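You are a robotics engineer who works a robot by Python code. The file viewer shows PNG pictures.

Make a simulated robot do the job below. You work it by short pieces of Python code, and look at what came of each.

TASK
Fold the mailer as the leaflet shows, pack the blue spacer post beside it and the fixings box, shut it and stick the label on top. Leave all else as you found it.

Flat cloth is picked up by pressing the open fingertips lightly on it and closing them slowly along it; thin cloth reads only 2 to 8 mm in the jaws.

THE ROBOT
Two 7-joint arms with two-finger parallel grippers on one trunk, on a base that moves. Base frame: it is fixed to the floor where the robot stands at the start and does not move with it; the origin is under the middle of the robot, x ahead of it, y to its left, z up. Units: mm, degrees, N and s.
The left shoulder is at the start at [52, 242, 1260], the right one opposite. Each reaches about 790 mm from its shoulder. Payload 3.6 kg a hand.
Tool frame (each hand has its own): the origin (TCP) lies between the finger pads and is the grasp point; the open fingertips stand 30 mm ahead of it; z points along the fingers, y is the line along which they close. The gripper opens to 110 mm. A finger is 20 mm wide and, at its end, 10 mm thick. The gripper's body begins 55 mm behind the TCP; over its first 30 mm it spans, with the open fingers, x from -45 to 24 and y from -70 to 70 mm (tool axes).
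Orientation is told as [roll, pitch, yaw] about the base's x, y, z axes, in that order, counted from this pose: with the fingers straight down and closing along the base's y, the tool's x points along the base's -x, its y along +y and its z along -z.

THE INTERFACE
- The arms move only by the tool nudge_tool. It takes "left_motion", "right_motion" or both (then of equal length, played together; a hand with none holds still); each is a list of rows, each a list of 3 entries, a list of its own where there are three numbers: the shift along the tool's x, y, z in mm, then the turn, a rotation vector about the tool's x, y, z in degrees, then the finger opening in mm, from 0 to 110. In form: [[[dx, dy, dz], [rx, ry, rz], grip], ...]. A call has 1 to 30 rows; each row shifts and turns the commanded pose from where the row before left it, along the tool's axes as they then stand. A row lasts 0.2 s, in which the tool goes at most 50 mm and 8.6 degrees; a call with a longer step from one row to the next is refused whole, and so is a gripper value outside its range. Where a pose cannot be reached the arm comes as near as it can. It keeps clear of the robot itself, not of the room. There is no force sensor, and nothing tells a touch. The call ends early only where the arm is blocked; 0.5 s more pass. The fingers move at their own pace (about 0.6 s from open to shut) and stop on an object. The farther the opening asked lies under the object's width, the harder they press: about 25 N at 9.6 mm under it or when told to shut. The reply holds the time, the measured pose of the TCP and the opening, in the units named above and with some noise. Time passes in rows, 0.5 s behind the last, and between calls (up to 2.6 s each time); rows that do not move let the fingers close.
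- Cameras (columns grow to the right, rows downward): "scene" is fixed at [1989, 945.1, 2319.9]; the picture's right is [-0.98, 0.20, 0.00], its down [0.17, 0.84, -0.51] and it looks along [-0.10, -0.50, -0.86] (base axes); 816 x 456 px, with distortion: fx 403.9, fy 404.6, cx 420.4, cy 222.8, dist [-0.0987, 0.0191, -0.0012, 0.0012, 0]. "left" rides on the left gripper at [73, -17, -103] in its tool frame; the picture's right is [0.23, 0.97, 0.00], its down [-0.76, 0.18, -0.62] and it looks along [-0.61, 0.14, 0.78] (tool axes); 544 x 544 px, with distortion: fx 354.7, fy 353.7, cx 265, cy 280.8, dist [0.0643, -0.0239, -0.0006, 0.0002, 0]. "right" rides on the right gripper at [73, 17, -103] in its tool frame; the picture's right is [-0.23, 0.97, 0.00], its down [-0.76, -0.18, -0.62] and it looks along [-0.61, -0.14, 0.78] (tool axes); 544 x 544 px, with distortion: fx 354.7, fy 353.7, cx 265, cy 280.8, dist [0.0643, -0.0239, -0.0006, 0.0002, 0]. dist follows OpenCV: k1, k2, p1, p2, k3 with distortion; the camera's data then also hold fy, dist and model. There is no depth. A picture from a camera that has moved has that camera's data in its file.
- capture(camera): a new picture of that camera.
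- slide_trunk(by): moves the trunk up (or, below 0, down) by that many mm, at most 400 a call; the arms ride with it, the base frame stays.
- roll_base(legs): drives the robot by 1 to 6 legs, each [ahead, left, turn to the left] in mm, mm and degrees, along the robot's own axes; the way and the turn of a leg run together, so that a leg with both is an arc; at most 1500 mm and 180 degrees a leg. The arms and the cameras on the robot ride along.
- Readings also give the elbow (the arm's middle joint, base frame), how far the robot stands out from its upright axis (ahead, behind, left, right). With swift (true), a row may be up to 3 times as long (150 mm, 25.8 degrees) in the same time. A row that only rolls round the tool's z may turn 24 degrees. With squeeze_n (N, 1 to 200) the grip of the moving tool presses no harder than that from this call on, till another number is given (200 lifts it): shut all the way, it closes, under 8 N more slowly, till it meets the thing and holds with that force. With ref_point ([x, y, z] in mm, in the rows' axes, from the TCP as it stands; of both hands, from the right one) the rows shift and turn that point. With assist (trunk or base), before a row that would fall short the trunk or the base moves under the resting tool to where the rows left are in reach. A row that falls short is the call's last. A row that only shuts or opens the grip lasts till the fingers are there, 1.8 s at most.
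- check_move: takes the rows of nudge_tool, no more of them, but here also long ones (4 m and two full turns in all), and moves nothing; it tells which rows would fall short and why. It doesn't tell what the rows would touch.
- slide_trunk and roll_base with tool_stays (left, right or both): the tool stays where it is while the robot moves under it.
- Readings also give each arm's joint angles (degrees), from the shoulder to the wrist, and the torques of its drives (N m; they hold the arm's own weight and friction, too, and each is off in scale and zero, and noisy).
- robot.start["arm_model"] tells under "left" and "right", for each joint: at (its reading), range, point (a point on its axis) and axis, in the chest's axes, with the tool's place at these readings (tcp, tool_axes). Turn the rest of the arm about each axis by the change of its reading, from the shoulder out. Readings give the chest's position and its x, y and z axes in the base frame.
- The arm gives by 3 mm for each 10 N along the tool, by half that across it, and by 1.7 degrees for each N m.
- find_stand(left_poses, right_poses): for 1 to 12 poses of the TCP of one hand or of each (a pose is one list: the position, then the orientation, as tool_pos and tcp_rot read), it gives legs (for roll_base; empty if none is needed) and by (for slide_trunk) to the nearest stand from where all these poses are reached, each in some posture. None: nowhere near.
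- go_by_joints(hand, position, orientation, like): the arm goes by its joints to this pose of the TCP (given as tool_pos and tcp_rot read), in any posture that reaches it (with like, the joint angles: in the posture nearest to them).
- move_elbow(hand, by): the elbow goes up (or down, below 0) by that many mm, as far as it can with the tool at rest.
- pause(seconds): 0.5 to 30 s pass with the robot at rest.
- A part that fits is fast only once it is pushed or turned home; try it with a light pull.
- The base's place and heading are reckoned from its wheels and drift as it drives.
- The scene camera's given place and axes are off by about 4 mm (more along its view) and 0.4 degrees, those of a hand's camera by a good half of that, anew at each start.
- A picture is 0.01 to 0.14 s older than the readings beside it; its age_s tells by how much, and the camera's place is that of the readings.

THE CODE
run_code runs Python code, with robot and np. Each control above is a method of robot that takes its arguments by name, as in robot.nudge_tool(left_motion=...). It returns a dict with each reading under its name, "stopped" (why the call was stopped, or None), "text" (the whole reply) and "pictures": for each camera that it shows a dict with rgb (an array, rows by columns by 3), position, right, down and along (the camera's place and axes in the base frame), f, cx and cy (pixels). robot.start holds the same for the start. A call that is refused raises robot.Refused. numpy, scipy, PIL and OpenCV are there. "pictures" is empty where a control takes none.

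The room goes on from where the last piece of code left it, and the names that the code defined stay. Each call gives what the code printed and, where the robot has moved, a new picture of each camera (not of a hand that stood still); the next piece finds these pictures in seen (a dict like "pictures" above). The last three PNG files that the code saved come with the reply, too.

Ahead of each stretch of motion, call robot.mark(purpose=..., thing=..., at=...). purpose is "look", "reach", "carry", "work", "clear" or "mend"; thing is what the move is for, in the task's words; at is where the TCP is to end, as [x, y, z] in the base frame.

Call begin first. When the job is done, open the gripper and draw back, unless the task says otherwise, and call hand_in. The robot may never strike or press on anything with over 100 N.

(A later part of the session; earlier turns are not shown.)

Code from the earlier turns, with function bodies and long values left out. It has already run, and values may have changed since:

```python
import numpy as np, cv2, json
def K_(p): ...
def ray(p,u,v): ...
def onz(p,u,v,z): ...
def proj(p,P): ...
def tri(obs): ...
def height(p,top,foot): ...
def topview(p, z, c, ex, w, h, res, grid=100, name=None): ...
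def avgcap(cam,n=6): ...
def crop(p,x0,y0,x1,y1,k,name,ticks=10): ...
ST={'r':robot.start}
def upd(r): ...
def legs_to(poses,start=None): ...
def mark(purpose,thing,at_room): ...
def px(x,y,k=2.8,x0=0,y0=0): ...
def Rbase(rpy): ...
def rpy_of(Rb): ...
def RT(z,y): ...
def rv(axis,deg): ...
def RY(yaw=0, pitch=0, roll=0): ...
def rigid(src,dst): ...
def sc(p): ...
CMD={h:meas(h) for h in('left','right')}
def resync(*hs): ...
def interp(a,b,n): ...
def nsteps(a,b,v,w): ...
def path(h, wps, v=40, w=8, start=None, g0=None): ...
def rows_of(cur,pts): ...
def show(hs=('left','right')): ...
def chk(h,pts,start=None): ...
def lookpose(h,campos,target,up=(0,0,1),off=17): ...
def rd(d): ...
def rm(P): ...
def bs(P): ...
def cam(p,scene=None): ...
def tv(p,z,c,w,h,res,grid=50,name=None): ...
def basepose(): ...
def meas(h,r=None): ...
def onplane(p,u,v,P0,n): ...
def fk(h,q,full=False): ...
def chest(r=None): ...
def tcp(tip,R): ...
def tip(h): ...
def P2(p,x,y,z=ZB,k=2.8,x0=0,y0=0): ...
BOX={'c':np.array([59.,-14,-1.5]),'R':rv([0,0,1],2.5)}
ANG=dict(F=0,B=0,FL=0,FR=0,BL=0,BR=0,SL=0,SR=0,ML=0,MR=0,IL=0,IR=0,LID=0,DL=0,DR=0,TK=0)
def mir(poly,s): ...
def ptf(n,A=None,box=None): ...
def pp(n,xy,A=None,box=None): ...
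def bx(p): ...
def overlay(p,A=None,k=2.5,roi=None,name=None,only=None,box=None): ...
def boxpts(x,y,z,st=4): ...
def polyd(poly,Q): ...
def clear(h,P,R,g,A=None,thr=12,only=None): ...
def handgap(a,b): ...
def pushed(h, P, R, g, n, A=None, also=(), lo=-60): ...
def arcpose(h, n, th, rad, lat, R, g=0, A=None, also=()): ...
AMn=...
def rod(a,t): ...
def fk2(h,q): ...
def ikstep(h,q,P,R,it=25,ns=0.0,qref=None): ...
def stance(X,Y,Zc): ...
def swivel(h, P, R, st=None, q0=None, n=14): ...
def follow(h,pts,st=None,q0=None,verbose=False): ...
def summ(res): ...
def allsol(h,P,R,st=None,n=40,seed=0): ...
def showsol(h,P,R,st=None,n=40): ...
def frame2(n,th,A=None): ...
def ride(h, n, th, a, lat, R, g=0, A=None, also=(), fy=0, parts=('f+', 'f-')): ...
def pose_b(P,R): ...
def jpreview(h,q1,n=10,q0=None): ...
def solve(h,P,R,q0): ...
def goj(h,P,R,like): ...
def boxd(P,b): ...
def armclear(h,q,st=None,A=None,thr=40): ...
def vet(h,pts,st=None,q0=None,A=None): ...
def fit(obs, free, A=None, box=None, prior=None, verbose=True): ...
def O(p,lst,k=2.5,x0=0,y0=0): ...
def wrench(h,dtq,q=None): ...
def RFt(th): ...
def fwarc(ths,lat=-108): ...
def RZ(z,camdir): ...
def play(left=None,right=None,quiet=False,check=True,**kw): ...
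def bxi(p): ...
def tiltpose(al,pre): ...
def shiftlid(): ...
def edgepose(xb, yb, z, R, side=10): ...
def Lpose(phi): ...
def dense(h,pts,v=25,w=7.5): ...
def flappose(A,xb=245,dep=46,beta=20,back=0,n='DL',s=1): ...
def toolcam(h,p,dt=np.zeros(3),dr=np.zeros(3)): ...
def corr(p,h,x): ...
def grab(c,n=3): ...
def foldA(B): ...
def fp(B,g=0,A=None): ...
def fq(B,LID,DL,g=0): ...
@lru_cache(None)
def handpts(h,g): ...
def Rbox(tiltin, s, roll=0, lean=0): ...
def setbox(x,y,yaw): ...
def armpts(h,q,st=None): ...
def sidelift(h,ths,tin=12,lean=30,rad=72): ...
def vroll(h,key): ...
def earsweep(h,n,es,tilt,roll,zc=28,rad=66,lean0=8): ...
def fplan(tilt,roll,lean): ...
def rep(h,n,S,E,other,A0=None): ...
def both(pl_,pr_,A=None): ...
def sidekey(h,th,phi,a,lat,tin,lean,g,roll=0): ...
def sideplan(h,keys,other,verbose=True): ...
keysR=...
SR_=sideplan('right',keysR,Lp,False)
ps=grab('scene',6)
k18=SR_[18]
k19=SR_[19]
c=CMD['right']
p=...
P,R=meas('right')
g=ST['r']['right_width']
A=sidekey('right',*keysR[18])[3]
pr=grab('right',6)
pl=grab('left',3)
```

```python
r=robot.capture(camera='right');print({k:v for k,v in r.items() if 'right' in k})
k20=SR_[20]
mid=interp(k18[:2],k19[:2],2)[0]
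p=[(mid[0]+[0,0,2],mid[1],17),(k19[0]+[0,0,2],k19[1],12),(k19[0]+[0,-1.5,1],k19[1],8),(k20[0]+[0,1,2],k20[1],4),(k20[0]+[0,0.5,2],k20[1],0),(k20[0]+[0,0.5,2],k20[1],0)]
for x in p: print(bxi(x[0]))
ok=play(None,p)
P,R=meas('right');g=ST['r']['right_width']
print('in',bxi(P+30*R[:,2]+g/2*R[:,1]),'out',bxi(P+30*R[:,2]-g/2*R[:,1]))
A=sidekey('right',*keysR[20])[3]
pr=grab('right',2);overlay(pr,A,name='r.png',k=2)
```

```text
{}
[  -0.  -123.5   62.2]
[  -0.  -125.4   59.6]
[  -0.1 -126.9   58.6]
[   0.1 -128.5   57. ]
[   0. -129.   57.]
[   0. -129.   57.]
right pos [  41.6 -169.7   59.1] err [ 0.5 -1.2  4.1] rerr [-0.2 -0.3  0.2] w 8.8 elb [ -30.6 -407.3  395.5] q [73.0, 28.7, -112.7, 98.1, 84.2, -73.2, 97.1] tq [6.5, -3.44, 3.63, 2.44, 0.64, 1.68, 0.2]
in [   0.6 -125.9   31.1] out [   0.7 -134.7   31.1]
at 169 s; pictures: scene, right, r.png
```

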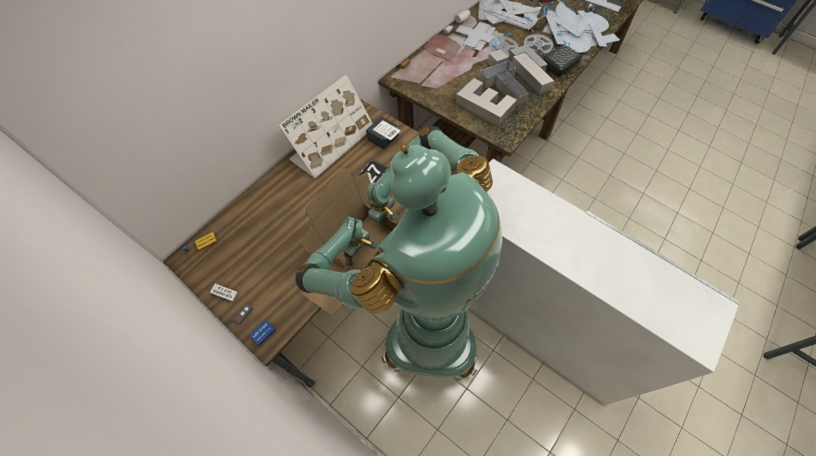

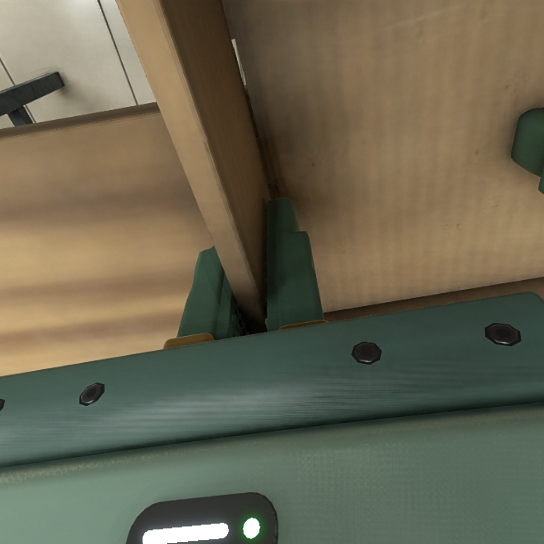

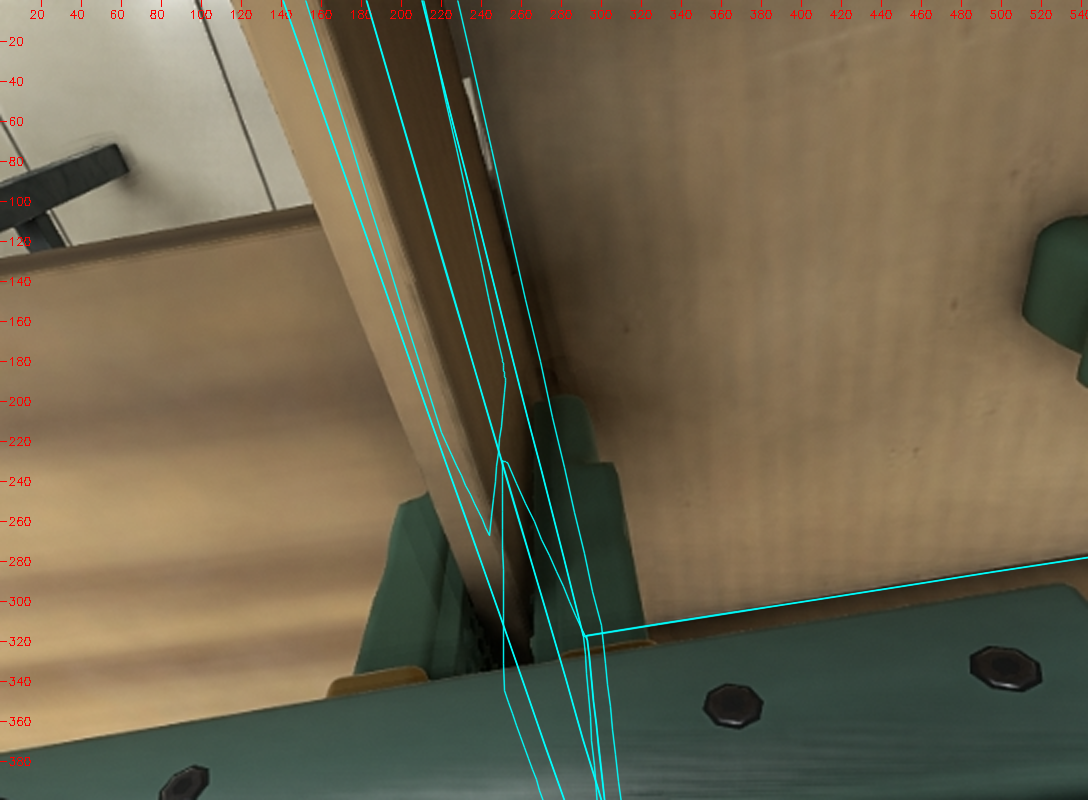

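```python
ANG.update(SR=90,MR=90,IR=90,BR=90,FR=90,F=89.5,B=87)
crop(pr,180,0,340,220,5,'r.png',20)
print(chest(),basepose())
print(AMn['left']['rg'].T)
Rp=(*CMD['right'],9)
def leftkeys(tin=36,lean=13,lat=-66):
    f=tin/36
    return [(0,0,80,lat,tin,lean,0),(6,6,78,lat,tin,lean,0),(13,13,75,lat,tin,lean*.92,0),(22,22,71,lat+4,tin,lean*.77,0),(32,25,66,-55,35*f,lean*.6,0),(42,27,61,-45,34*f,lean*.45,0),(52,28,57,-34,32*f,lean*.3,0),(62,29,55,-23,29*f,3,0),(72,30,53,-12,26*f,2,10),(82,31,53,-4,max(23*f,20),1,25),(90,32,53,0,20,0,40),
 (90,50,54,0,18,0,57),(90,70,55,0,16,0,68),(90,90,55,0,15,0,68),(90,105,55,0,14,0,61),(90,120,55,0,12,0,55),(90,135,55,0,9,0,47),(90,150,56,0,6,0,37),(90,162,57,0,3,0,27),(90,172,58,0,1,0,17),(90,180,59,0,0,0,9)]
B0=dict(BOX)
qL=np.array(ST['r']['left_joint angles'])
for dy in(0,-60,-120):
  for tin,lean in((36,13),(36,0),(28,0)):
    setbox(34.3,-39.7+dy,3)
    S=sideplan('left',leftkeys(tin,lean),Rp,False)
    ap=path('left',[(CMD['left'][0]+[0,dy,110],None,0),(S[0][0]-70*S[0][1][:,2]+[0,0,60],S[0][1],0),S[0]])
    print(dy,tin,lean,vet('left',ap+path('left',S,start=S[0][:2],v=40)))
BOX.update(B0)
```

```text
(array([-314. ,  -40.4,  509.8]), array([[ 1. ,  0. ,  0.1],
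       [-0. ,  1. , -0. ],
       [-0.1,  0. ,  1. ]])) (np.float64(-337.9306058098218), np.float64(-40.169916148695165), np.float64(-0.12999999999999545))
[[ -66.  -23. -147.    2. -164. -164. -172.]
 [ 170.  147.  147.  144.  164.  164.  172.]]
0 36 13 maxerr 148.8 margin 0 (j7) elbY 270..513 elbZ 320..483 qend [  56.   32.  -92.  100. -153.   90. -130.] {'LID': 53, 'TK': 58, 'wall': -35, 'DL': 53}
0 36 0 maxerr 97.8 margin 0 (j7) elbY 270..509 elbZ 328..466 qend [  58.   32.  -94.  100. -151.   88. -129.] {'LID': 53, 'TK': 58, 'wall': -31, 'DL': 53}
0 28 0 maxerr 27.5 margin 0 (j7) elbY 270..509 elbZ 348..470 qend [  68.   31. -107.  100. -142.   78. -119.] {'LID': 53, 'TK': 58, 'wall': -31, 'DL': 53}
-60 36 13 maxerr 35.5 margin 0 (j7) elbY 225..510 elbZ 342..469 qend [  66.   21. -104.   95. -144.   83. -118.] {'LID': 50, 'TK': 56, 'DL': 53, 'wall': -32}
-60 36 0 maxerr 38.3 margin 0 (j7) elbY 225..504 elbZ 342..454 qend [  66.   21. -105.   95. -143.   82. -118.] {'LID': 50, 'TK': 56, 'DL': 53, 'wall': -26}
-60 28 0 maxerr 0.0 margin 13 (j7) elbY 225..502 elbZ 342..455 qend [  71.   20. -112.   95. -138.   76. -113.] {'LID': 50, 'TK': 56, 'DL': 53, 'wall': -24}
-120 36 13 maxerr 0.0 margin 11 (j5) elbY 164..500 elbZ 338..449 qend [  70.    9. -110.   87. -136.   79. -112.] {'LID': 49, 'TK': 54, 'DL': 48, 'wall': -22}
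-120 36 0 maxerr 0.0 margin 12 (j7) elbY 164..494 elbZ 338..436 qend [  71.    9. -111.   87. -135.   77. -111.] {'LID': 49, 'TK': 54, 'DL': 48, 'wall': -16}
-120 28 0 maxerr 0.0 margin 17 (j5) elbY 164..488 elbZ 338..433 qend [  70.   10. -110.   87. -137.   79. -112.] {'LID': 49, 'TK': 54, 'DL': 48, 'wall': -10}
at 169 s; pictures: r.png
```

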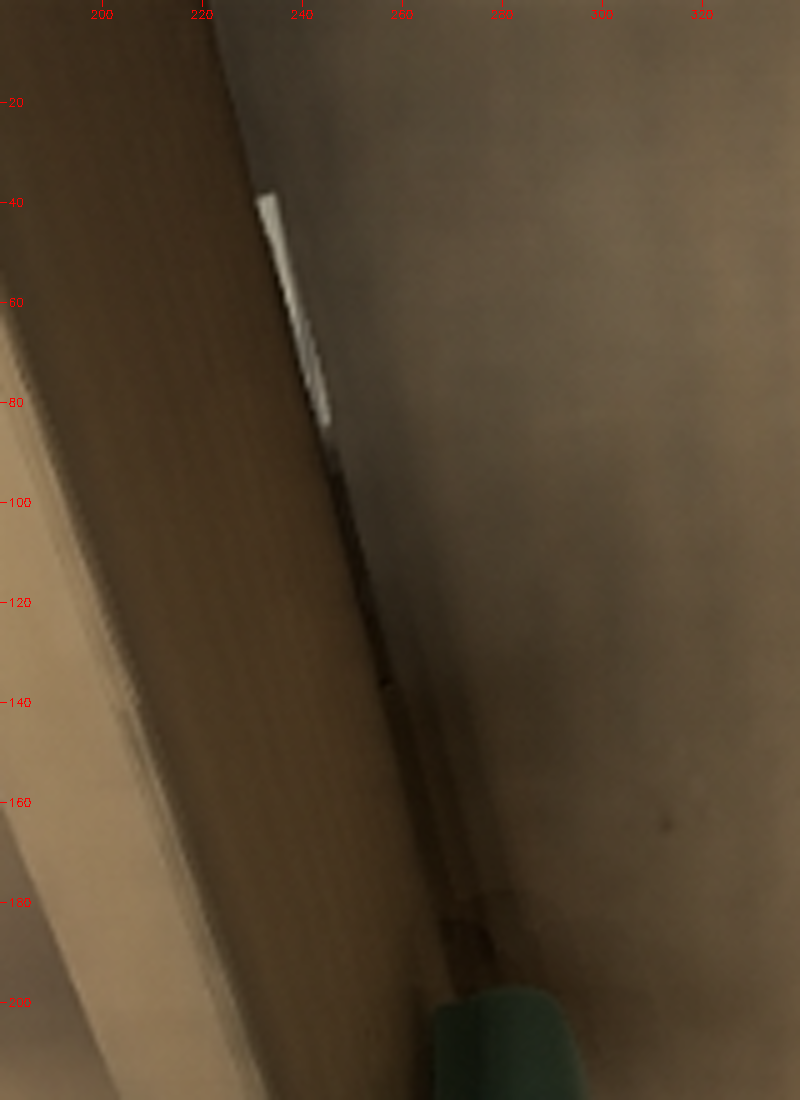

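```python
qR=np.array(ST['r']['right_joint angles'])
def moveq(h,q,pose,st0,st1,n=8):
    q=np.array(q)
    for t in np.linspace(0,1,n+1)[1:]:
        c,C=interp(st0,st1,n)[int(round(t*n))-1]
        q,e,p=ikstep(h,q,C.T@(pose[0]-c),C.T@pose[1],15,0.03)
    return q,e
st0=chest()
for bxs,zc in((-338,610),(-338,680),(-338,740),(-420,510),(-420,610)):
  st1=stance(bxs,-40,zc)
  q1,e1=moveq('right',qR,CMD['right'],st0,st1)
  for dy in(0,-80):
   for tin,lean in((36,5),(28,0)):
    setbox(34.3,-39.7+dy,3)
    S=sideplan('left',leftkeys(tin,lean),Rp,False)
    up=(CMD['left'][0]+[0,dy,110],CMD['left'][1]);q2,e2=moveq('left',qL,up,st0,st1)
    ap=path('left',[(S[0][0]-70*S[0][1][:,2]+[0,0,60],S[0][1],0),S[0]],start=up)
    print(bxs,zc,'R e %.1f j4 %d'%(e1,q1[3]),dy,tin,lean,vet('left',ap+path('left',S,start=S[0][:2],v=40),st1,q2))
BOX.update(B0)
```

```text
-338 610 R e 0.0 j4 73 0 36 5 maxerr 182.3 margin 0 (j7) elbY 299..485 elbZ 367..507 qend [  49.   24.  -97.   78. -147.   71. -130.] {'wall': -7, 'DL': 53, 'LID': 53, 'TK': 58}
-338 610 R e 0.0 j4 73 0 28 0 maxerr 108.6 margin 0 (j7) elbY 295..485 elbZ 389..511 qend [  52.   23. -102.   78. -144.   68. -127.] {'wall': -7, 'DL': 53, 'LID': 53, 'TK': 58}
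-338 610 R e 0.0 j4 73 -80 36 5 maxerr 114.1 margin 0 (j7) elbY 228..476 elbZ 366..499 qend [  53.   10. -104.   69. -142.   70. -124.] {'wall': 2, 'DL': 53, 'LID': 53, 'TK': 58}
-338 610 R e 0.0 j4 73 -80 28 0 maxerr 25.7 margin 0 (j7) elbY 223..467 elbZ 397..500 qend [  57.    9. -111.   69. -136.   66. -120.] {'wall': 11, 'DL': 53, 'LID': 53, 'TK': 58}
-338 680 R e 0.0 j4 47 0 36 5 maxerr 1475.4 margin 0 (j7) elbY 53..445 elbZ 399..744 qend [  44.   13. -101.   53. -137.   57. -136.] {'wall': 33, 'TK': -16, 'LID': 23, 'DL': 53}
-338 680 R e 0.0 j4 47 0 28 0 maxerr 238.6 margin 0 (j7) elbY 246..450 elbZ 410..524 qend [  43.   13.  -99.   53. -138.   57. -136.] {'wall': 28, 'DL': 53, 'LID': 53, 'TK': 58}
-338 680 R e 0.0 j4 47 -80 36 5 maxerr 233.3 margin 0 (j7) elbY 169..436 elbZ 397..509 qend [  42.   -1.  -99.   40. -137.   59. -137.] {'wall': 42, 'DL': 53, 'LID': 53, 'TK': 58}
-338 680 R e 0.0 j4 47 -80 28 0 maxerr 145.1 margin 0 (j7) elbY 169..435 elbZ 406..514 qend [  43.   -1. -101.   40. -135.   58. -136.] {'wall': 43, 'DL': 53, 'LID': 53, 'TK': 58}
-338 740 R e 42.9 j4 19 0 36 5 maxerr 391.4 margin 0 (j7) elbY 120..398 elbZ 463..531 qend [  35.  -10. -101.    2. -106.   42. -168.] {'DL': 54, 'LID': 54, 'TK': 59}
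-338 740 R e 42.9 j4 19 0 28 0 maxerr 363.1 margin 0 (j7) elbY 114..402 elbZ 460..535 qend [  35.   -9. -103.    2. -104.   42. -168.] {'DL': 54, 'LID': 54, 'TK': 59}
-338 740 R e 42.9 j4 19 -80 36 5 maxerr 371.2 margin 0 (j7) elbY 131..387 elbZ 453..521 qend [  37.   -8. -117.   20. -111.   46. -143.] {'DL': 56, 'LID': 57}
-338 740 R e 42.9 j4 19 -80 28 0 maxerr 1289.7 margin 0 (j7) elbY 53..394 elbZ 455..669 qend [  38.   -9. -121.   19. -105.   45. -143.] {'DL': 42, 'TK': 13, 'LID': 44}
-420 510 R e 0.0 j4 77 0 36 5 maxerr 115.0 margin 0 (j7) elbY 306..498 elbZ 325..433 qend [  64.   26.  -94.   82. -140.   83. -139.] {'wall': -20, 'DL': 53, 'LID': 53, 'TK': 58}
-420 510 R e 0.0 j4 77 0 28 0 maxerr 57.2 margin 0 (j7) elbY 302..493 elbZ 356..440 qend [  69.   25. -101.   82. -134.   78. -135.] {'wall': -15, 'DL': 53, 'LID': 53, 'TK': 58}
-420 510 R e 0.0 j4 77 -80 36 5 maxerr 44.2 margin 0 (j7) elbY 235..488 elbZ 332..421 qend [  68.   13. -101.   74. -134.   80. -132.] {'wall': -10, 'DL': 53, 'LID': 53, 'TK': 58}
-420 510 R e 0.0 j4 77 -80 28 0 maxerr 0.0 margin 5 (j7) elbY 230..479 elbZ 348..419 qend [  71.   12. -106.   74. -130.   77. -129.] {'wall': -1, 'DL': 53, 'LID': 53, 'TK': 58}
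-420 610 R e 0.0 j4 47 0 36 5 maxerr 220.5 margin 0 (j7) elbY 248..456 elbZ 363..469 qend [  55.   14.  -99.   54. -130.   65. -145.] {'wall': 22, 'DL': 53, 'LID': 53, 'TK': 58}
-420 610 R e 0.0 j4 47 0 28 0 maxerr 154.0 margin 0 (j7) elbY 246..456 elbZ 376..476 qend [  57.   13. -104.   54. -126.   63. -143.] {'wall': 22, 'DL': 53, 'LID': 53, 'TK': 58}
-420 610 R e 0.0 j4 47 -80 36 5 maxerr 149.8 margin 0 (j7) elbY 171..448 elbZ 357..455 qend [  55.   -0. -101.   41. -128.   66. -144.] {'wall': 30, 'DL': 53, 'LID': 53, 'TK': 58}
-420 610 R e 0.0 j4 47 -80 28 0 maxerr 83.7 margin 0 (j7) elbY 170..441 elbZ 376..464 qend [  56.   -1. -105.   41. -124.   64. -143.] {'wall': 37, 'DL': 53, 'LID': 53, 'TK': 58}
at 169 s; pictures: none, as the robot has not moved
```

```python
def leftkeys(tin=30,lean=0,roll=0,lat=-60):
    K=[(0,0,80,lat,1,0),(6,6,78,lat,1,0),(13,13,75,lat,1,0),(22,22,71,lat+4,.95,0),(32,25,66,-50,.85,0),(42,27,61,-41,.72,0),(52,28,57,-31,.56,0),(62,29,55,-21,.4,0),(72,30,53,-11,.25,10),(82,31,53,-4,.1,25),(90,32,53,0,0,40)]
    out=[(a,b,c,d,16+(tin-16)*f,lean*f,g,roll*f) for a,b,c,d,f,g in K]
    return out+[(90,50,54,0,16,0,57),(90,70,55,0,15,0,68),(90,90,55,0,15,0,68),(90,105,55,0,14,0,61),(90,120,55,0,12,0,55),(90,135,55,0,9,0,47),(90,150,56,0,6,0,37),(90,162,57,0,3,0,27),(90,172,58,0,1,0,17),(90,180,59,0,0,0,9)]
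for zc in(510,600,660):
  st1=stance(-338,-40,zc)
  for tin,lean in((30,0),(28,-20)):
   for roll in(0,45,90):
    S=sideplan('left',leftkeys(tin,lean,roll),Rp,False)
    up=(CMD['left'][0]+[0,0,110],CMD['left'][1]);q2,e2=moveq('left',qL,up,st0,st1)
    ap=path('left',[(S[0][0]-70*S[0][1][:,2]+[0,0,40],S[0][1],0),S[0]],start=up)
    print(zc,tin,lean,roll,vet('left',ap+path('left',S,start=S[0][:2],v=40),st1,q2))
```

```text
510 30 0 0 maxerr 48.9 margin 0 (j7) elbY 323..506 elbZ 356..460 qend [  65.   32. -102.  101. -146.   82. -122.] {'wall': -28, 'DL': 53, 'LID': 53, 'TK': 58}
510 30 0 45 maxerr 0.0 margin 20 (j4) elbY 323..505 elbZ 381..453 qend [  71.   30. -111.  101. -140.   75. -116.] {'wall': -27, 'DL': 53, 'LID': 53, 'TK': 58}
510 30 0 90 maxerr 0.0 margin 20 (j4) elbY 311..507 elbZ 378..454 qend [  70.   31. -109.  101. -141.   77. -118.] {'LID': 53, 'TK': 58, 'wall': -29, 'DL': 53}
510 28 -20 0 maxerr 58.7 margin 0 (j7) elbY 326..482 elbZ 355..428 qend [  67.   31. -105.  101. -144.   80. -120.] {'LID': 53, 'TK': 56, 'DL': 53, 'wall': -4, 'table': 57}
510 28 -20 45 maxerr 0.0 margin 22 (j5) elbY 323..481 elbZ 359..428 qend [  70.   31. -109.  101. -141.   77. -118.] {'LID': 50, 'TK': 50, 'DL': 50, 'wall': -3, 'table': 53}
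510 28 -20 90 maxerr 0.0 margin 22 (j5) elbY 304..484 elbZ 358..418 qend [  69.   31. -108.  101. -142.   78. -119.] {'LID': 46, 'TK': 43, 'DL': 44, 'wall': -6}
600 30 0 0 maxerr 119.1 margin 0 (j7) elbY 298..480 elbZ 380..491 qend [  53.   25. -101.   80. -145.   70. -127.] {'wall': -2, 'DL': 53, 'LID': 53, 'TK': 58}
600 30 0 45 maxerr 0.0 margin 7 (j7) elbY 298..478 elbZ 394..486 qend [  59.   23. -112.   80. -138.   64. -120.] {'wall': 0, 'DL': 53, 'LID': 53, 'TK': 58}
600 30 0 90 maxerr 0.0 margin 26 (j5) elbY 287..481 elbZ 396..477 qend [  59.   23. -111.   80. -138.   64. -121.] {'LID': 53, 'TK': 58, 'wall': -3, 'DL': 53}
600 28 -20 0 maxerr 130.1 margin 0 (j7) elbY 300..448 elbZ 374..465 qend [  55.   24. -105.   80. -142.   68. -125.] {'LID': 53, 'TK': 56, 'DL': 53, 'wall': 30, 'table': 57}
600 28 -20 45 maxerr 0.0 margin 7 (j7) elbY 296..450 elbZ 377..474 qend [  58.   23. -109.   80. -140.   65. -122.] {'LID': 50, 'TK': 50, 'DL': 50, 'wall': 28, 'table': 53}
600 28 -20 90 maxerr 0.0 margin 24 (j5) elbY 278..450 elbZ 381..466 qend [  57.   23. -108.   80. -140.   66. -123.] {'LID': 46, 'TK': 43, 'DL': 44, 'wall': 28}
660 30 0 0 maxerr 207.6 margin 0 (j7) elbY 265..445 elbZ 396..506 qend [  45.   17. -100.   61. -141.   61. -133.] {'wall': 33, 'DL': 53, 'LID': 53, 'TK': 58}
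660 30 0 45 maxerr 66.4 margin 0 (j7) elbY 266..444 elbZ 395..489 qend [  45.   17.  -98.   61. -142.   62. -134.] {'wall': 34, 'DL': 53, 'LID': 53, 'TK': 58}
660 30 0 90 maxerr 0.0 margin 28 (j5) elbY 261..449 elbZ 405..502 qend [  50.   16. -109.   61. -134.   56. -129.] {'LID': 53, 'TK': 58, 'wall': 29, 'DL': 53}
660 28 -20 0 maxerr 282.0 margin 0 (j7) elbY 244..417 elbZ 404..497 qend [  47.   17. -103.   61. -138.   60. -132.] {'LID': 53, 'TK': 56, 'DL': 53}
660 28 -20 45 maxerr 1428.9 margin 0 (j7) elbY 54..407 elbZ 389..572 qend [  43.   17.  -95.   61. -145.   64. -136.] {'LID': -16, 'TK': -19, 'DL': -9}
660 28 -20 90 maxerr 29.7 margin 12 (j4) elbY 253..419 elbZ 409..501 qend [  49.   16. -108.   61. -134.   57. -129.] {'LID': 46, 'TK': 43, 'DL': 44, 'wall': 59}
at 169 s; pictures: none, as the robot has not moved
```

```python
Rbefore=meas('right')
mark('reach','left side wall of the mailer',CMD['left'][0]+[0,0,120])
r=upd(robot.slide_trunk(by=115,tool_stays='right'))
show();print(chest())
print('R moved',meas('right')[0]-Rbefore[0])
resync()
pl=grab('left',2);overlay(pl,name='l.png',k=2)
pr=grab('right',2);overlay(pr,name='r.png',k=2)
```

```text
left pos [ 30.6   3.  139. ] err [ -1.3  -2.3 115. ] rerr [ 0.  -0.2 -0. ] w 100.0 elb [-25.7 234.4 498. ] q [69.9, 10.3, -119.0, 81.8, -128.0, 66.1, -112.0] tq [14.78, -0.24, 5.19, 1.47, -0.02, 0.16, 0.01]
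right pos [  41.5 -168.2   55.5] err [0.4 0.3 0.5] rerr [-0.2  0.1  0.2] w 8.8 elb [ -65.9 -355.5  443.5] q [56.7, 17.9, -113.0, 68.6, 80.3, -58.4, 79.5] tq [9.87, -1.07, 3.14, 1.83, 0.13, 0.51, 0.12]
(array([-331. ,  -40.3,  623.7]), array([[ 1.,  0.,  0.],
       [-0.,  1., -0.],
       [-0.,  0.,  1.]]))
R moved [-0.1  1.5 -3.6]
at 171 s; pictures: scene, right, left, l.png, r.png
```

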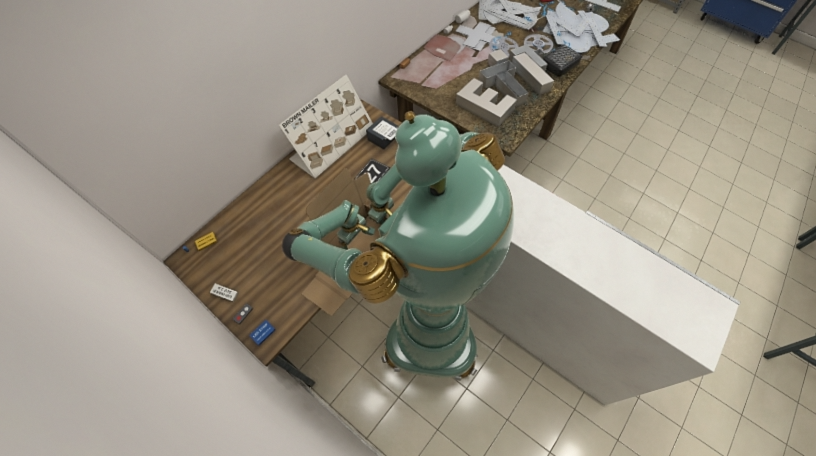

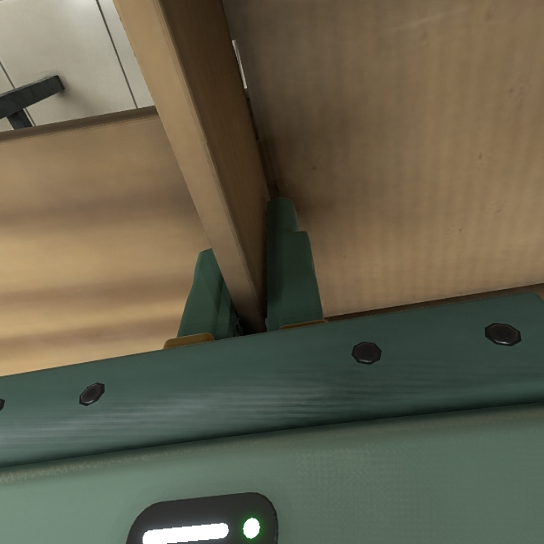

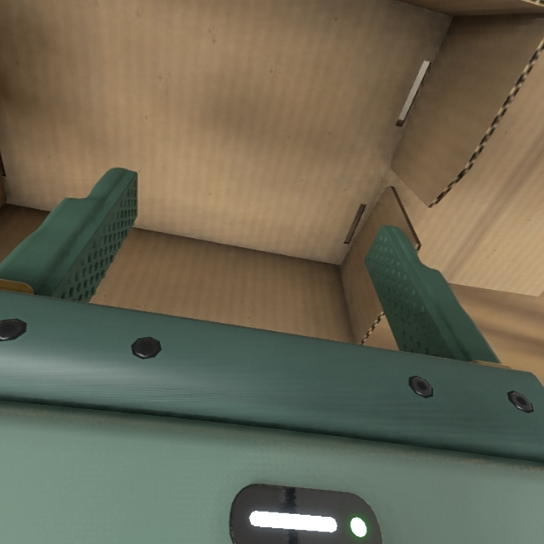

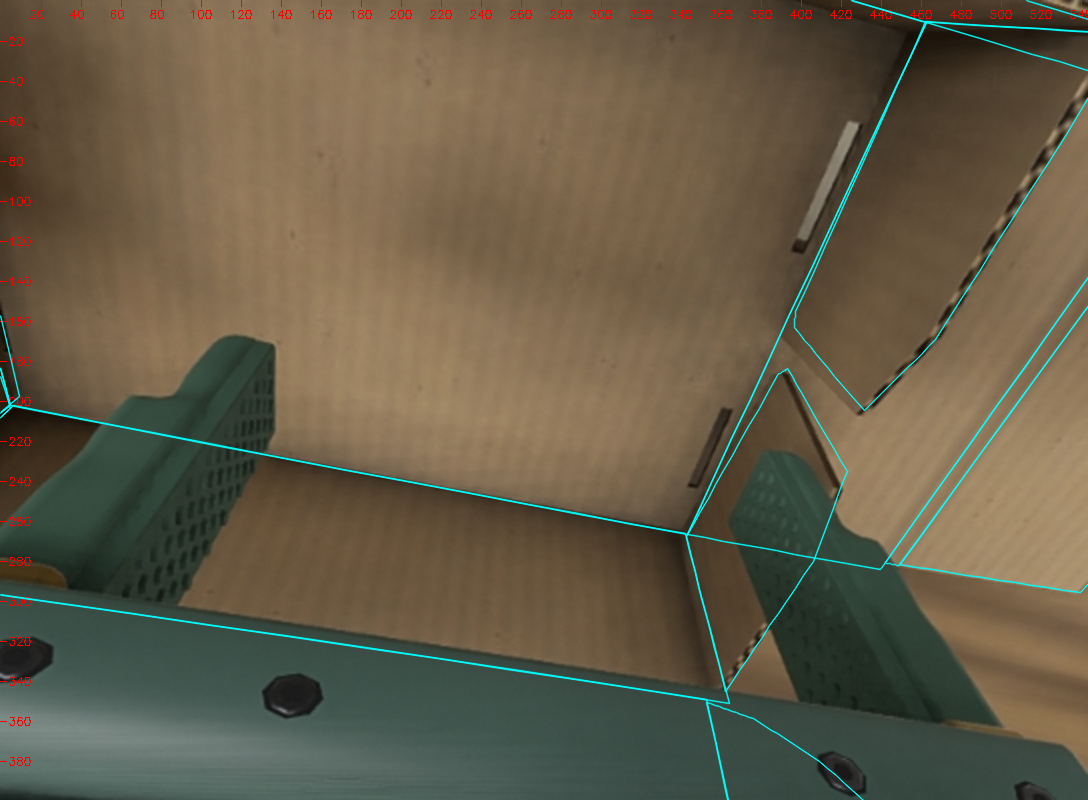

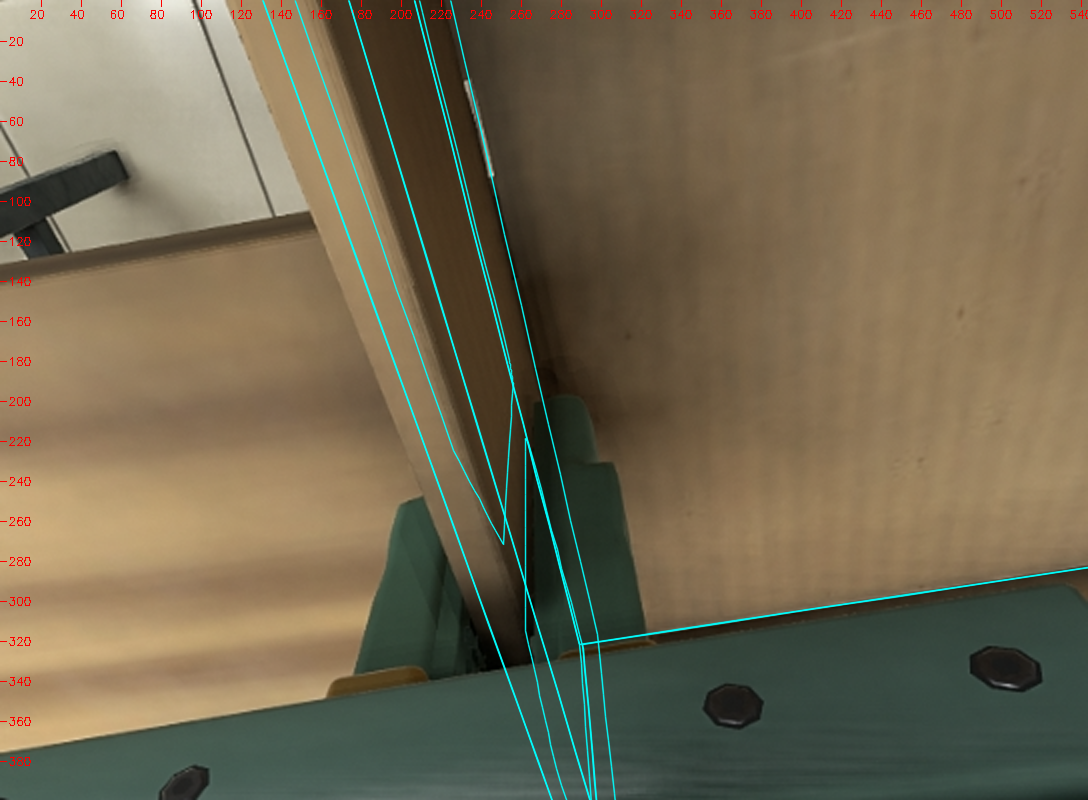

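```python
ANG.update(B=88)
Rp=(*CMD['right'],9)
keysL=leftkeys(28,-18,70,-60)
SL_=sideplan('left',keysL,Rp,True)
S0=SL_[0];z=S0[1][:,2]
outw=BOX['R']@[0,1,0];nrm=outw-z*(outw@z);nrm/=np.linalg.norm(nrm)
stL=S0[0]+11*nrm;hovL=stL-66*z
Rm=interp(CMD['left'],S0[:2],5)
apL=path('left',[(CMD['left'][0]+[0,110,6],Rm[0][1],40),(bx([-35,275,105]),Rm[2][1],0),(hovL,S0[1],0)],v=45)
dnL=path('left',[(stL,S0[1],0)],start=(hovL,S0[1]),v=22)
for x in apL+dnL: print(bxi(x[0]).round(),(x[0]+30*x[1][:,2]).round(),clear('left',*x,thr=20))
H=handpts('left',0)
for k in H:
    W=H[k]@S0[1].T+stL;m=W[:,2]<5
    if m.any(): print(k,'max X below table level',W[m,0].max().round(1),W[:,2].min())
full=apL+dnL+path('left',SL_,start=dnL[-1][:2],v=22)
print(vet('left',full),len(apL));print(chk('left',apL+dnL+SL_[:12]))
```

```text
(0, 0) in [-65. 308. -32.] out [-65. 308. -32.] {'f+:IL': 1.9} {} 349
(6, 6) in [-65. 309.   1.] out [-65. 309.   1.] {'f+:IL': 2.7} {} 350
(13, 13) in [-65. 302.  37.] out [-65. 302.  37.] {'f+:IL': 1.9} {} 343
(22, 22) in [-61. 285.  73.] out [-61. 285.  73.] {'f+:IL': 4.0} {} 328
(32, 25) in [-54. 263.  98.] out [-54. 263.  98.] {'f+:IL': 6.0} {} 311
(42, 27) in [-45. 238. 117.] out [-45. 238. 117.] {'f+:IL': 7.3} {} 292
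(52, 28) in [-34. 213. 129.] out [-34. 213. 129.] {'f+:IL': 7.4} {} 270
(62, 29) in [-24. 187. 139.] out [-24. 187. 139.] {'f+:IL': 8.2} {} 243
(72, 30) in [-13. 160. 143.] out [-16. 169. 140.] {} {} 219
(82, 31) in [ -5. 132. 144.] out [ -8. 155. 137.] {} {} 194
(90, 32) in [  0. 110. 141.] out [  0. 148. 130.] {} {} 172
(90, 50) in [ -0.  94. 131.] out [ -0. 148. 115.] {} {} 156
(90, 70) in [  0.  81. 113.] out [  0. 147.  96.] {} {} 144
(90, 90) in [-0. 76. 95.] out [ -0. 142.  77.] {'f+:BL': 8.1, 'f+:FL': 11.0, 'f+:SL': 9.9} {} 139
(90, 105) in [ 0. 77. 81.] out [  0. 136.  66.] {'f+:BL': 0.7, 'f+:FL': 3.5, 'f+:SL': 3.9, 'f+:ML': 9.3} {} 139
(90, 120) in [-0. 80. 67.] out [ -0. 134.  56.] {'f+:BL': -0.9, 'f+:FL': 1.9, 'f+:SL': 2.3, 'f+:ML': 9.1} {} 143
(90, 135) in [-0. 87. 55.] out [ -0. 134.  48.] {'f+:BL': -0.8, 'f+:FL': 1.5, 'f+:SL': 1.9, 'f+:ML': 8.3} {} 141
(90, 150) in [ 0. 97. 44.] out [  0. 134.  41.] {'f+:BL': -0.9, 'f+:FL': 1.3, 'f+:SL': 1.7, 'f+:ML': 6.8} {} 141
(90, 162) in [ -0. 106.  37.] out [ -0. 133.  36.] {'f+:BL': -0.9, 'f+:FL': 1.0, 'f+:SL': 1.4, 'f+:ML': 4.2, 'f+:IL': 10.7} {} 141
(90, 172) in [  0. 116.  33.] out [  0. 133.  32.] {'f+:BL': -0.2, 'f+:FL': 0.1, 'f+:SL': 0.5, 'f+:ML': 1.8, 'f+:IL': 8.1, 'f-:ML': 7.1} {} 142
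(90, 180) in [ -0. 123.  30.] out [  0. 132.  30.] {'f+:BL': -0.2, 'f+:FL': 0.1, 'f+:SL': 0.5, 'f+:ML': 0.6, 'f+:IL': 7.0, 'f-:BL': 9.6, 'f-:FL': 6.8, 'f-:SL': 6.5, 'f-:ML': 0.2} {} 144
[  0.  79. 143.] [ 30.  39. 111.] {}
[  2. 116. 145.] [ 29.  75. 113.] {}
[  4. 153. 147.] [ 28. 111. 115.] {}
[ -4. 177. 139.] [ 17. 134. 107.] {}
[-11. 202. 130.] [  7. 157.  99.] {}
[-19. 226. 122.] [ -3. 180.  91.] {}
[-27. 251. 113.] [-12. 203.  83.] {}
[-35. 275. 105.] [-22. 225.  75.] {}
[-36. 293.  93.] [-24. 241.  63.] {}
[-37. 310.  80.] [-27. 258.  51.] {}
[-38. 328.  68.] [-29. 274.  40.] {}
[-39. 345.  56.] [-31. 290.  28.] {}
[-40. 363.  43.] [-32. 306.  16.] {}
[-46. 352.  25.] [-38. 295.  -2.] {'f+:IL': 18.2, 'f-:IL': 15.0}
[-52. 342.   6.] [-43. 285. -21.] {'f+:IL': 12.8, 'f-:IL': 10.9}
[-58. 332. -12.] [-49. 274. -39.] {'f+:IL': 12.8, 'f-:IL': 9.9, 'body:table': 7.7}
f+ max X below table level -32.6 -44.50466678560566
f- max X below table level -18.3 -45.8813772975936
maxerr 0.0 margin 17 (j7) elbY 268..438 elbZ 381..512 qend [  60.   18. -119.   73. -129.   55. -119.] {'LID': 43, 'TK': 41, 'DL': 44, 'table': 55, 'wall': 40} 13
every row is in reach
at 171 s; pictures: scene
```

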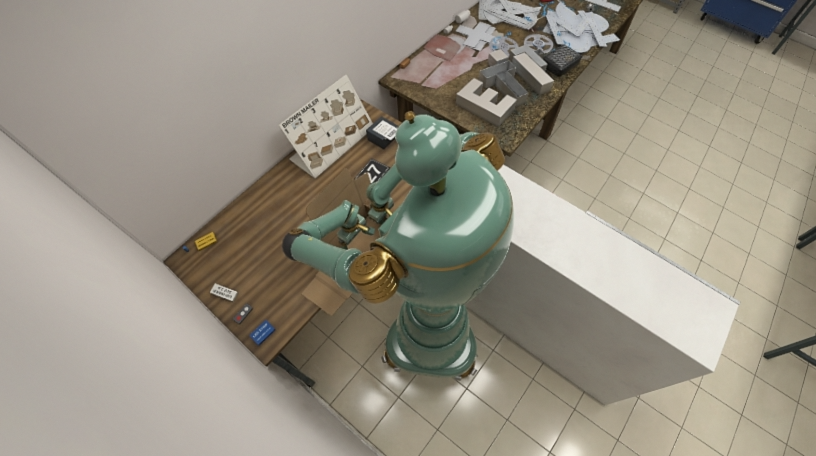

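```python
keysL=leftkeys(28,-15,70,-60)
SL_=sideplan('left',keysL,Rp,False)
S0=SL_[0];z=S0[1][:,2]
nrm=outw-z*(outw@z);nrm/=np.linalg.norm(nrm)
stL=S0[0]+11*nrm+[0,0,3];hovL=stL-62*z
Rm=interp(CMD['left'],S0[:2],5)
apL=path('left',[(CMD['left'][0]+[0,120,4],Rm[1][1],30),(bx([-32,285,102]),Rm[3][1],0),(hovL,S0[1],0)],v=45,w=8.4)
print(len(apL),vet('left',apL+SL_),clear('left',stL,S0[1],0,thr=20))
mark('reach','left side wall of the mailer',hovL)
ok=play(apL,None)
pl=grab('left',3);overlay(pl,name='l.png',k=2.5)
```

```text
11 maxerr 0.0 margin 26 (j7) elbY 265..442 elbZ 395..511 qend [  59.   18. -119.   73. -130.   55. -119.] {'LID': 37, 'TK': 36, 'DL': 37, 'wall': 36} {'f+:IL': 11.8, 'f-:IL': 8.5, 'body:table': 12.3}
left pos [-26.9 317.3  41.5] err [ 2.7 -1.1  0.4] rerr [-0.3  0.1 -0.2] w 0.0 elb [-159.2  402.2  432.7] q [39.8, 45.3, -93.0, 49.8, -71.3, 62.2, -141.4] tq [9.57, 6.91, 2.39, -0.15, 0.21, 0.41, 0.0]
at 174 s; pictures: scene, left, l.png
```

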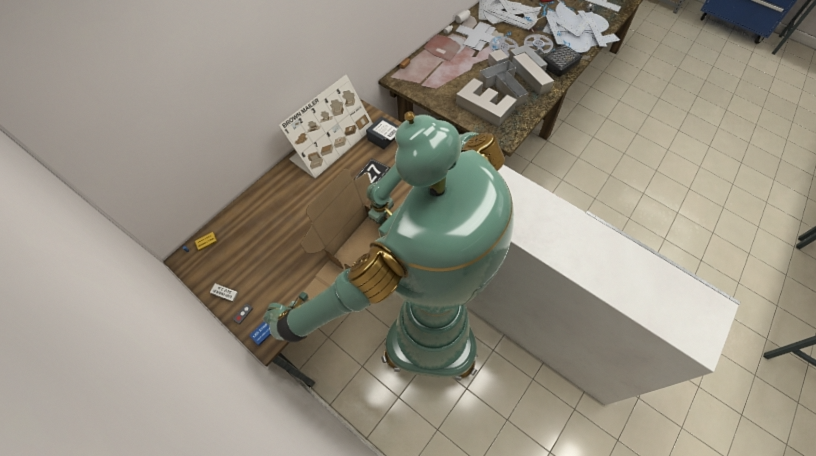

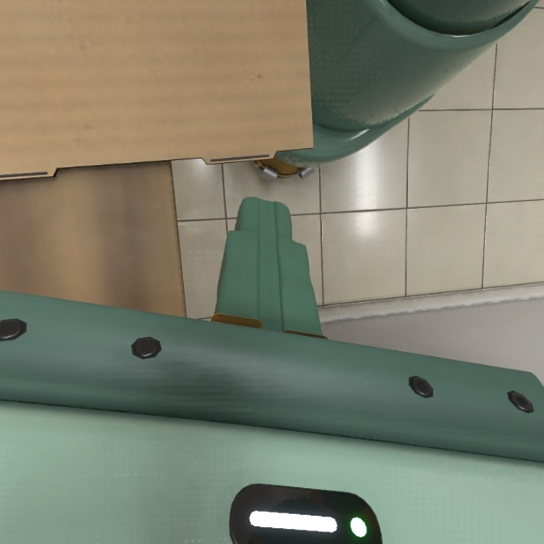

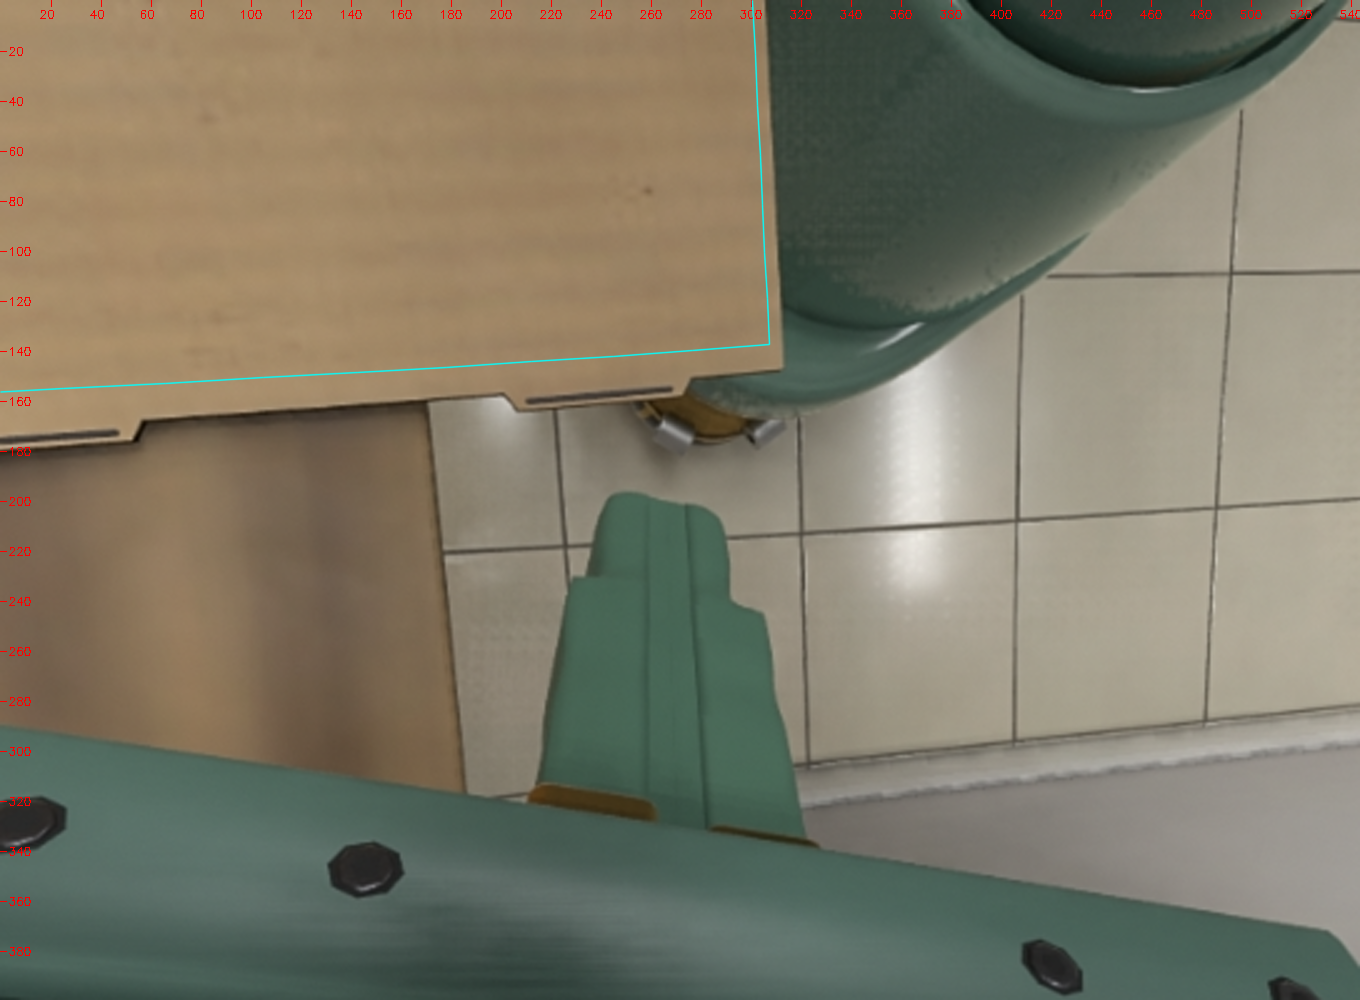

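```python
resync('left')
keysL[0]=(0,0,82)+keysL[0][3:];keysL[1]=(6,6,80)+keysL[1][3:]
SL_=sideplan('left',keysL,Rp,False)
dnL=path('left',[(stL+4*nrm-[0,0,2],S0[1],0)],v=22)
upL=path('left',SL_[:12],v=22,start=dnL[-1][:2],g0=0,w=8.4)
print(len(dnL+upL))
mark('work','left side wall of the mailer',upL[-1][0])
ok=play(dnL+upL,None)
A=sidekey('left',*keysL[11])[3]
pl=grab('left',2);overlay(pl,A,name='l.png',k=2)
pr=grab('right',2);overlay(pr,A,name='r.png',k=2);ps=grab('scene',3);overlay(ps,A,roi=(270,150,430,310),k=6,name='s.png')
```

```text
24
left pos [ 25.3  89.7 147.6] err [-2.3  0.3 -1.9] rerr [0.5 0.2 0.2] w 57.3 elb [-74.  359.3 496.9] q [65.7, 34.9, -112.2, 95.2, -126.2, 49.7, -120.4] tq [11.45, 1.78, 4.73, 1.72, 0.1, -0.11, -0.05]
at 179 s; pictures: scene, left, l.png, r.png, s.png
```

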